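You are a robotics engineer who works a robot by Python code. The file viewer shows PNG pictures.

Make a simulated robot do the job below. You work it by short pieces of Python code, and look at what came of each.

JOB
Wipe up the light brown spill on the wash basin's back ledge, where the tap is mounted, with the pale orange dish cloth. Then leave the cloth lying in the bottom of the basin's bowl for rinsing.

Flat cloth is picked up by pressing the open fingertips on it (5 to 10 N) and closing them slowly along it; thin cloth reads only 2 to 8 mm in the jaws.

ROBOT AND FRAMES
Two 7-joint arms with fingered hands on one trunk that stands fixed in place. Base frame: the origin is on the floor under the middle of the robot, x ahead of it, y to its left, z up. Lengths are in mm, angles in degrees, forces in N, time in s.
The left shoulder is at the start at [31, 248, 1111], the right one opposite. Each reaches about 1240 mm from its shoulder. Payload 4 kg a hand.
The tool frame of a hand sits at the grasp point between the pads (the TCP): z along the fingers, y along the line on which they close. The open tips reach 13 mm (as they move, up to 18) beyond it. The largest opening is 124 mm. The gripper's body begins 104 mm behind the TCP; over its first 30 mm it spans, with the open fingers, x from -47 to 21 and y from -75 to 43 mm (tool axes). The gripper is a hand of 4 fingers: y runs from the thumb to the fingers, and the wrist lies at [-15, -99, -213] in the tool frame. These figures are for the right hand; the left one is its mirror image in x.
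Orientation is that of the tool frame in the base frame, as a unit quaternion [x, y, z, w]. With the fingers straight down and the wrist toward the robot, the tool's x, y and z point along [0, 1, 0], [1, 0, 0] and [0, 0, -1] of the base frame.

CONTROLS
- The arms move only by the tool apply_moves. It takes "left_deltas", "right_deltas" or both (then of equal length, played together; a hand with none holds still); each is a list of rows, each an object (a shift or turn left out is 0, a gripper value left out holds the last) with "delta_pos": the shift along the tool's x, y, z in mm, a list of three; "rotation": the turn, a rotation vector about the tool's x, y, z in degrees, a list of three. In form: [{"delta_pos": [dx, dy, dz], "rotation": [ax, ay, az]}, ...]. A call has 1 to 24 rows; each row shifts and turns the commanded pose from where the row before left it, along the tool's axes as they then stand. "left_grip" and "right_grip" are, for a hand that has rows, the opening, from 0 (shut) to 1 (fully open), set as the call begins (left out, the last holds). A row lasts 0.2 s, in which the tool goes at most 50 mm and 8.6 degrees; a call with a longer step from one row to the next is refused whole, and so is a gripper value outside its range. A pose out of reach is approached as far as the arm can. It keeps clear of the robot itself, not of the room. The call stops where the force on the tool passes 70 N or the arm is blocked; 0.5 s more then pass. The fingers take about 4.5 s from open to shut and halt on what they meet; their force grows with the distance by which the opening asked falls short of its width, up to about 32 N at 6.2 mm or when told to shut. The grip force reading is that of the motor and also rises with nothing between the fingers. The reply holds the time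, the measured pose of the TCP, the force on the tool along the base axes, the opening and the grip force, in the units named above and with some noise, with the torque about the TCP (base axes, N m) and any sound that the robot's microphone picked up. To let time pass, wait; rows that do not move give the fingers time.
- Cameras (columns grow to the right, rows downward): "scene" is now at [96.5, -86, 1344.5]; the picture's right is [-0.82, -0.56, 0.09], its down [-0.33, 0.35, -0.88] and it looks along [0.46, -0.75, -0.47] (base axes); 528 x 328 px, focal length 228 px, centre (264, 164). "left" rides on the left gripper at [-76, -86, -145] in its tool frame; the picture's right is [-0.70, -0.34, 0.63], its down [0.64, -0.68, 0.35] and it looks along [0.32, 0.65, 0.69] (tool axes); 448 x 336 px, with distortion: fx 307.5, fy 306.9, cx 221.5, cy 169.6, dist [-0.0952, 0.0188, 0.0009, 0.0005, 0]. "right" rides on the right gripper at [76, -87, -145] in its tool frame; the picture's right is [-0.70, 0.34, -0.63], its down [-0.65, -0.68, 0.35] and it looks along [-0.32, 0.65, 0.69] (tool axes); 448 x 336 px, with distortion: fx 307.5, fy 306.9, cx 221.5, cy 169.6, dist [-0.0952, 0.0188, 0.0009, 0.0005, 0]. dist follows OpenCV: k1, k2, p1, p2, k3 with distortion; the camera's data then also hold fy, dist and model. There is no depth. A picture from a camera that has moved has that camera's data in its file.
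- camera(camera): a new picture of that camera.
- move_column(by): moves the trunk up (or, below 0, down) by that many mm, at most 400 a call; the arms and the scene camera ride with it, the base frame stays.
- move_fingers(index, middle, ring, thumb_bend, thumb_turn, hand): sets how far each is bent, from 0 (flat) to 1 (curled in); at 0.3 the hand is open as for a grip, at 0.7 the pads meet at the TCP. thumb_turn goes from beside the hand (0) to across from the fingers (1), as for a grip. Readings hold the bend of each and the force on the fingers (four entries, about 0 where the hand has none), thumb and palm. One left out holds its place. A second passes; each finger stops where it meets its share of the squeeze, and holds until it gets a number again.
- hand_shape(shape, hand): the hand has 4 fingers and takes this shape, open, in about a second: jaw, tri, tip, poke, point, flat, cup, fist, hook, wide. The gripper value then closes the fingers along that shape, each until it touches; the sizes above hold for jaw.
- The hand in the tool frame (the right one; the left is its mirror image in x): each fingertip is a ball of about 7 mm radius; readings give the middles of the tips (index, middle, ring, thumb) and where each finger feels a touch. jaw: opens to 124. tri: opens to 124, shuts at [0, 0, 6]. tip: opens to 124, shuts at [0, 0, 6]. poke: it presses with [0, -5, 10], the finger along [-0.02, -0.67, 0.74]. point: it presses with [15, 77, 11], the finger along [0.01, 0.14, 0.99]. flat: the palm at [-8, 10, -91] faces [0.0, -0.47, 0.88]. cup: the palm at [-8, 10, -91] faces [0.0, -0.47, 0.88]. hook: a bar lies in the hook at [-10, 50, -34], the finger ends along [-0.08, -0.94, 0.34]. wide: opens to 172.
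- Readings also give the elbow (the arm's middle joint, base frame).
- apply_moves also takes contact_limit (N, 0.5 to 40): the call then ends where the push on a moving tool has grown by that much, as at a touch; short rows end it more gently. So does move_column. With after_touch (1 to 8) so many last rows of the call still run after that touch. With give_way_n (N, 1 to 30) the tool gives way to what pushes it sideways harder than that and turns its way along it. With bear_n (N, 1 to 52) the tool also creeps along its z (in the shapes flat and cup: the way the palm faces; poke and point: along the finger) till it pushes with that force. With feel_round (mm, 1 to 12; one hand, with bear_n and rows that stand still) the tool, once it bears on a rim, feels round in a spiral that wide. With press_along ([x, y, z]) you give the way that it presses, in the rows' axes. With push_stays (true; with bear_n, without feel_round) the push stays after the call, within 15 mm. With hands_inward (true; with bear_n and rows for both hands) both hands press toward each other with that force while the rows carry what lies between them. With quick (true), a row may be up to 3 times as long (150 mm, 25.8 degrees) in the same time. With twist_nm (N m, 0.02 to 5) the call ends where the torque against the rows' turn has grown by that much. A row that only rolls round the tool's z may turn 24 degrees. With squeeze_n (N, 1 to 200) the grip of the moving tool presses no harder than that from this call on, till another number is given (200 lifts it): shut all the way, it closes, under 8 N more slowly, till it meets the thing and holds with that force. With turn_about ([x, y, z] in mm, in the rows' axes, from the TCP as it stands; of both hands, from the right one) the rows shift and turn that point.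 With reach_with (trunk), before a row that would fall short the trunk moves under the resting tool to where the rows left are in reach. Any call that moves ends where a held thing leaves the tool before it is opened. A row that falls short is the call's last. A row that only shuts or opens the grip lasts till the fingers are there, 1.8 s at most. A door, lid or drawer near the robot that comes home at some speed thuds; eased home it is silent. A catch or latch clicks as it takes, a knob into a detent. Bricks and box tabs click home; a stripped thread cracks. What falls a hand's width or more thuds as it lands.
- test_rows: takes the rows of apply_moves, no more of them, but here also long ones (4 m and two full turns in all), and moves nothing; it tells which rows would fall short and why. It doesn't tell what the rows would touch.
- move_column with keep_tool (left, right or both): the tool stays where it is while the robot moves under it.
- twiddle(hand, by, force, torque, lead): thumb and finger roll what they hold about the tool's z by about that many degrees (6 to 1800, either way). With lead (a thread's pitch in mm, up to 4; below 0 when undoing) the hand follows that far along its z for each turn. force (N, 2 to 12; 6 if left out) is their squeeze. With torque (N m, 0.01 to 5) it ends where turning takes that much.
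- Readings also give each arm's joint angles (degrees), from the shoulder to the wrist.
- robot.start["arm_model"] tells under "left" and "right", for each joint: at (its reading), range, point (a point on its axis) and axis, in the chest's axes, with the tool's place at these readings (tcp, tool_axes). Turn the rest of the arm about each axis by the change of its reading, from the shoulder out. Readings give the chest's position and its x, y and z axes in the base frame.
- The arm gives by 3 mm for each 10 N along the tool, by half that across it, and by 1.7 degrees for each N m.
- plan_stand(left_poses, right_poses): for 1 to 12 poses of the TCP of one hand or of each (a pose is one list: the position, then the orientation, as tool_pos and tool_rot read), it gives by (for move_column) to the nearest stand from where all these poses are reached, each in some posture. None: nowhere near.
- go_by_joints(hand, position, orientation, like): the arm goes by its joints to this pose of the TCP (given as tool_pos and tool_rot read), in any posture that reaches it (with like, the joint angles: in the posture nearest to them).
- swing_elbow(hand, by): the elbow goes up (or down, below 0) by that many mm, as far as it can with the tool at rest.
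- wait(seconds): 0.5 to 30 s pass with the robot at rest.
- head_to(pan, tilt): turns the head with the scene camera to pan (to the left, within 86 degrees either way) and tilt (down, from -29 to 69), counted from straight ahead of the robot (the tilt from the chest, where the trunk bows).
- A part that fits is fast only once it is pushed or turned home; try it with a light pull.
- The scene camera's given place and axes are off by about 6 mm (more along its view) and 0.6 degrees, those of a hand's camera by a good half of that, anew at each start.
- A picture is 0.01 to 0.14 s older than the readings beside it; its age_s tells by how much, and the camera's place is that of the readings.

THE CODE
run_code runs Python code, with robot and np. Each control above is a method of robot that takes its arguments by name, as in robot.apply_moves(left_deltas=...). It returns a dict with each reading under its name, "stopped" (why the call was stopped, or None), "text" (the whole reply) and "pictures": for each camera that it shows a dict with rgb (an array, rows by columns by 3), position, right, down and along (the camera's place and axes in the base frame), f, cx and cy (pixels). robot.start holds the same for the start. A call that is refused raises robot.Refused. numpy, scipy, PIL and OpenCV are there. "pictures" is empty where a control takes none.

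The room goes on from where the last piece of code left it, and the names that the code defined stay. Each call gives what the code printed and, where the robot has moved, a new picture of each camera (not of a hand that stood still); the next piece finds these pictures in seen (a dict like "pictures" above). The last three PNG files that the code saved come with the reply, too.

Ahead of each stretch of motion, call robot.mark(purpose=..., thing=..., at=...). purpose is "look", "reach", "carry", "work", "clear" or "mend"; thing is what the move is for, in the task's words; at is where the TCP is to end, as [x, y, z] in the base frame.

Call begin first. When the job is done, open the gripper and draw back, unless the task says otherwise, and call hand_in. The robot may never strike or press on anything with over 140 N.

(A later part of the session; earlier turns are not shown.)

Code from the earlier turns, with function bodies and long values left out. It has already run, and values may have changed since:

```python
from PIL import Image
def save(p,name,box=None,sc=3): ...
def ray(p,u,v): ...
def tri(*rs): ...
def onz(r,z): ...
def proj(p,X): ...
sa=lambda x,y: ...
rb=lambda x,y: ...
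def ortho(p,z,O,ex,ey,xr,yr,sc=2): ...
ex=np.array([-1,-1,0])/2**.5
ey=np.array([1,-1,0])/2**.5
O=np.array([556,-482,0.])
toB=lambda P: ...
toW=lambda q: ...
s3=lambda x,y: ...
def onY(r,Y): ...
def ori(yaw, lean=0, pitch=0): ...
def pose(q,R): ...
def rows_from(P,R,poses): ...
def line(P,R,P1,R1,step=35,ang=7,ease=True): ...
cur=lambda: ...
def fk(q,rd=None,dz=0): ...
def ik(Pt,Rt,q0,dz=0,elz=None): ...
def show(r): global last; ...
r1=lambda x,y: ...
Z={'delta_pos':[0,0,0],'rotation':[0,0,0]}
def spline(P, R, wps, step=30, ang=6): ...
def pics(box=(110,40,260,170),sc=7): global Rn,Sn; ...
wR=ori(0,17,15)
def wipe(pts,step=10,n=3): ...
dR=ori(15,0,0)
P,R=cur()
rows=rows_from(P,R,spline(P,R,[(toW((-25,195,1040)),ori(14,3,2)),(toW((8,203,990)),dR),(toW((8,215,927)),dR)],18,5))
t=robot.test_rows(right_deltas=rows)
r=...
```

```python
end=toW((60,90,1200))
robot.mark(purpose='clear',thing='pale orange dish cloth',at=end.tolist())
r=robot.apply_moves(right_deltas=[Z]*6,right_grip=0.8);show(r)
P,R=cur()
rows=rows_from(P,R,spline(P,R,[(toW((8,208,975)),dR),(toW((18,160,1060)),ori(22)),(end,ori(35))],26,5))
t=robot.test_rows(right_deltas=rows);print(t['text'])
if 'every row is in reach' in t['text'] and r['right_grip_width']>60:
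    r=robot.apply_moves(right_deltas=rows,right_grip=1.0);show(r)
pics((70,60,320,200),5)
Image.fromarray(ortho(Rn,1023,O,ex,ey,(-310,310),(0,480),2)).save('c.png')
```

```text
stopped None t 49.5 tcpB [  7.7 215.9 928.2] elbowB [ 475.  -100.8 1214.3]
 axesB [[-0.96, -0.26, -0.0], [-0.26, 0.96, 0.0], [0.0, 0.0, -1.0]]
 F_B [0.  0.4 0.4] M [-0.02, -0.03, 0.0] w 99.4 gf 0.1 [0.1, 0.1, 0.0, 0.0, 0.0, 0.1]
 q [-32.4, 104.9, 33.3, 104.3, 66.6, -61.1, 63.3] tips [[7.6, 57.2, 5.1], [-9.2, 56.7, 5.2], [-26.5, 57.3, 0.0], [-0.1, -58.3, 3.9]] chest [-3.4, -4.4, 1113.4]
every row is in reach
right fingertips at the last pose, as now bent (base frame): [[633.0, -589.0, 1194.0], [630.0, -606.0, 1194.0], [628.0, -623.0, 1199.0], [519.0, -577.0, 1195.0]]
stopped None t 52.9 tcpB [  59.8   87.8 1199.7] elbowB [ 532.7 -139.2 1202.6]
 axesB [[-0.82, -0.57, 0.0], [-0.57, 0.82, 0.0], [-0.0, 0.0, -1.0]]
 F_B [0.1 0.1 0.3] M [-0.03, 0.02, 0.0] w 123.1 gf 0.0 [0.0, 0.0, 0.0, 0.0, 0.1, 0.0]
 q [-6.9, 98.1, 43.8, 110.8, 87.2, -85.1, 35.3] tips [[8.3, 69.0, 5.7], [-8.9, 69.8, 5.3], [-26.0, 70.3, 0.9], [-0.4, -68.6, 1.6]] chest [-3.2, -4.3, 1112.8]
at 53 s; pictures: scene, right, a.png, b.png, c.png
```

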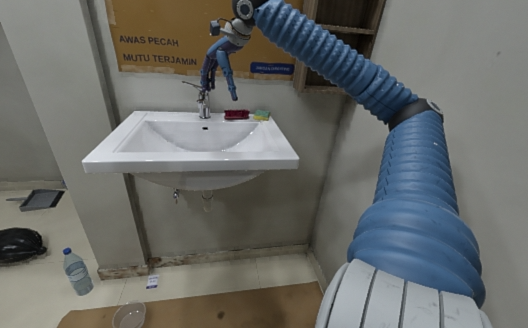

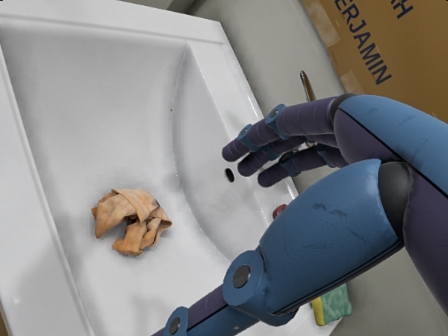

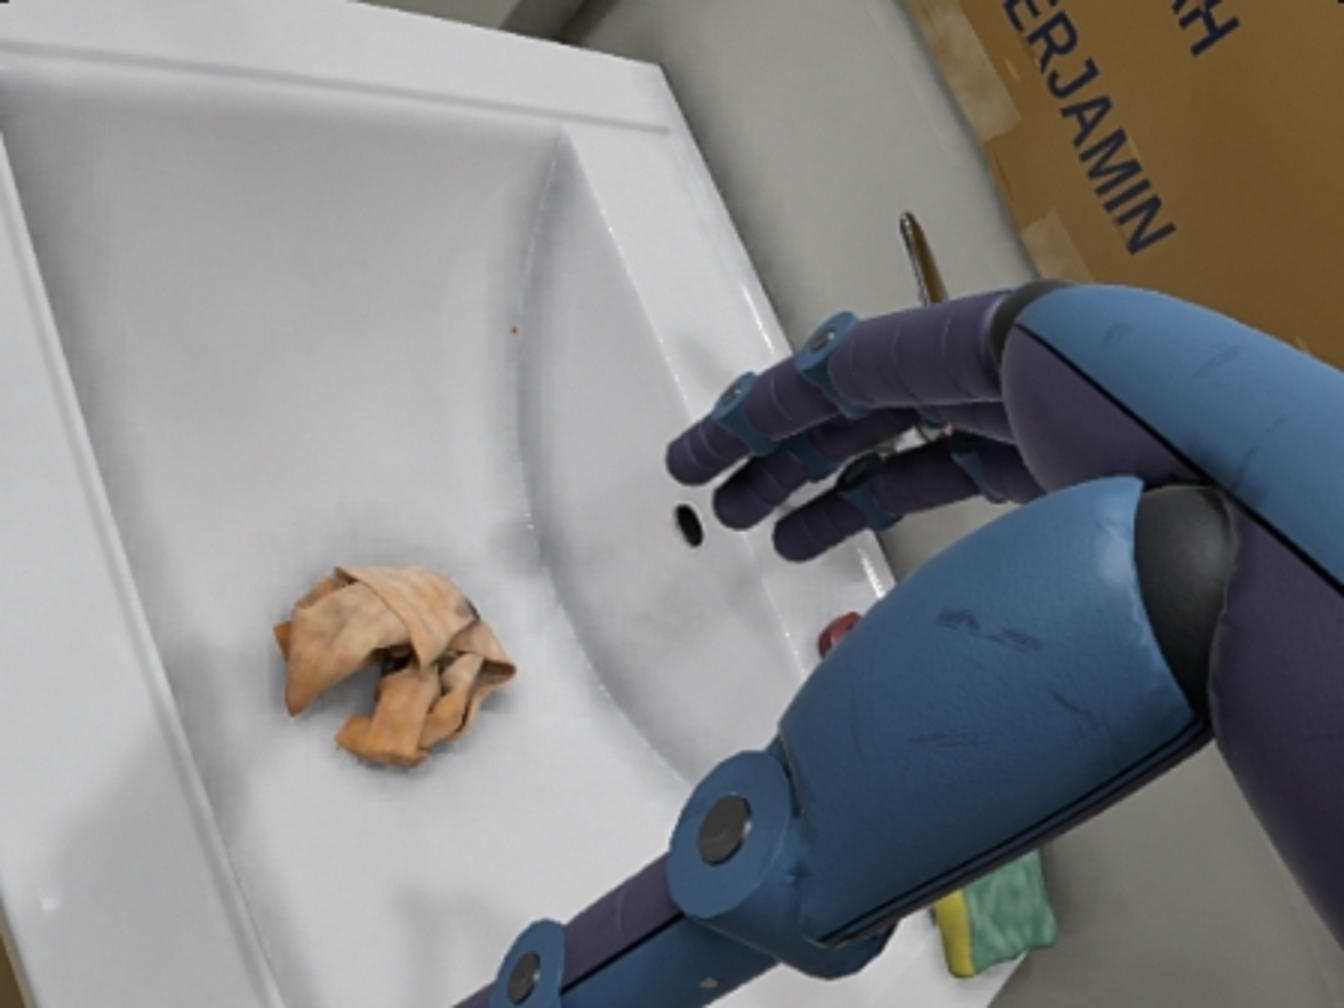

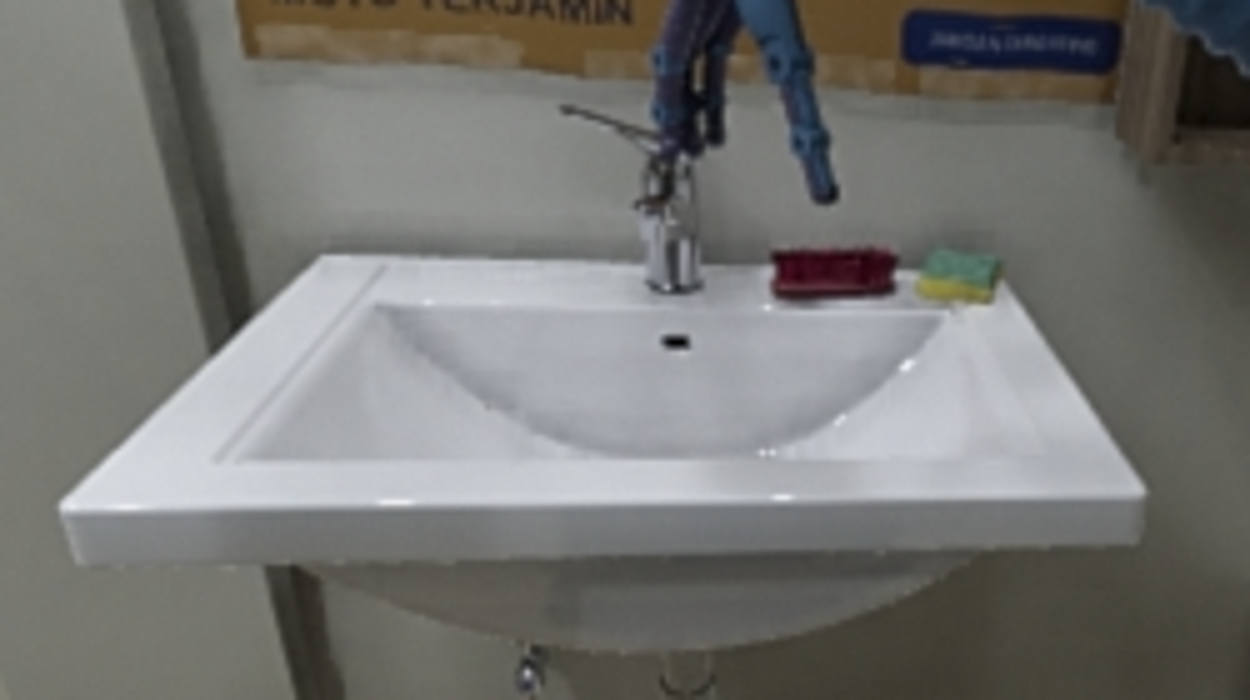

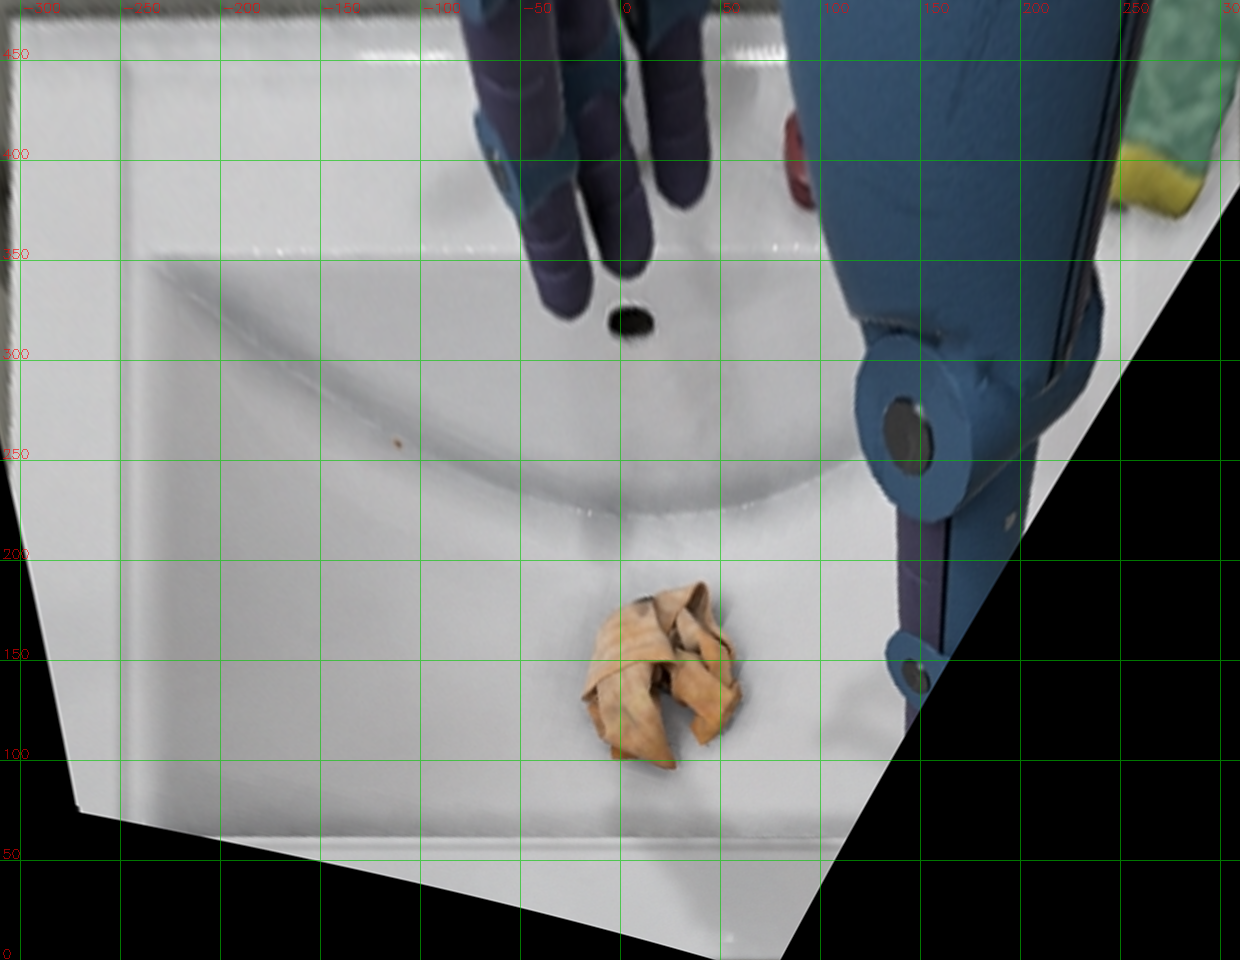

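Request:
hand_in()

```text
Handed in.
```

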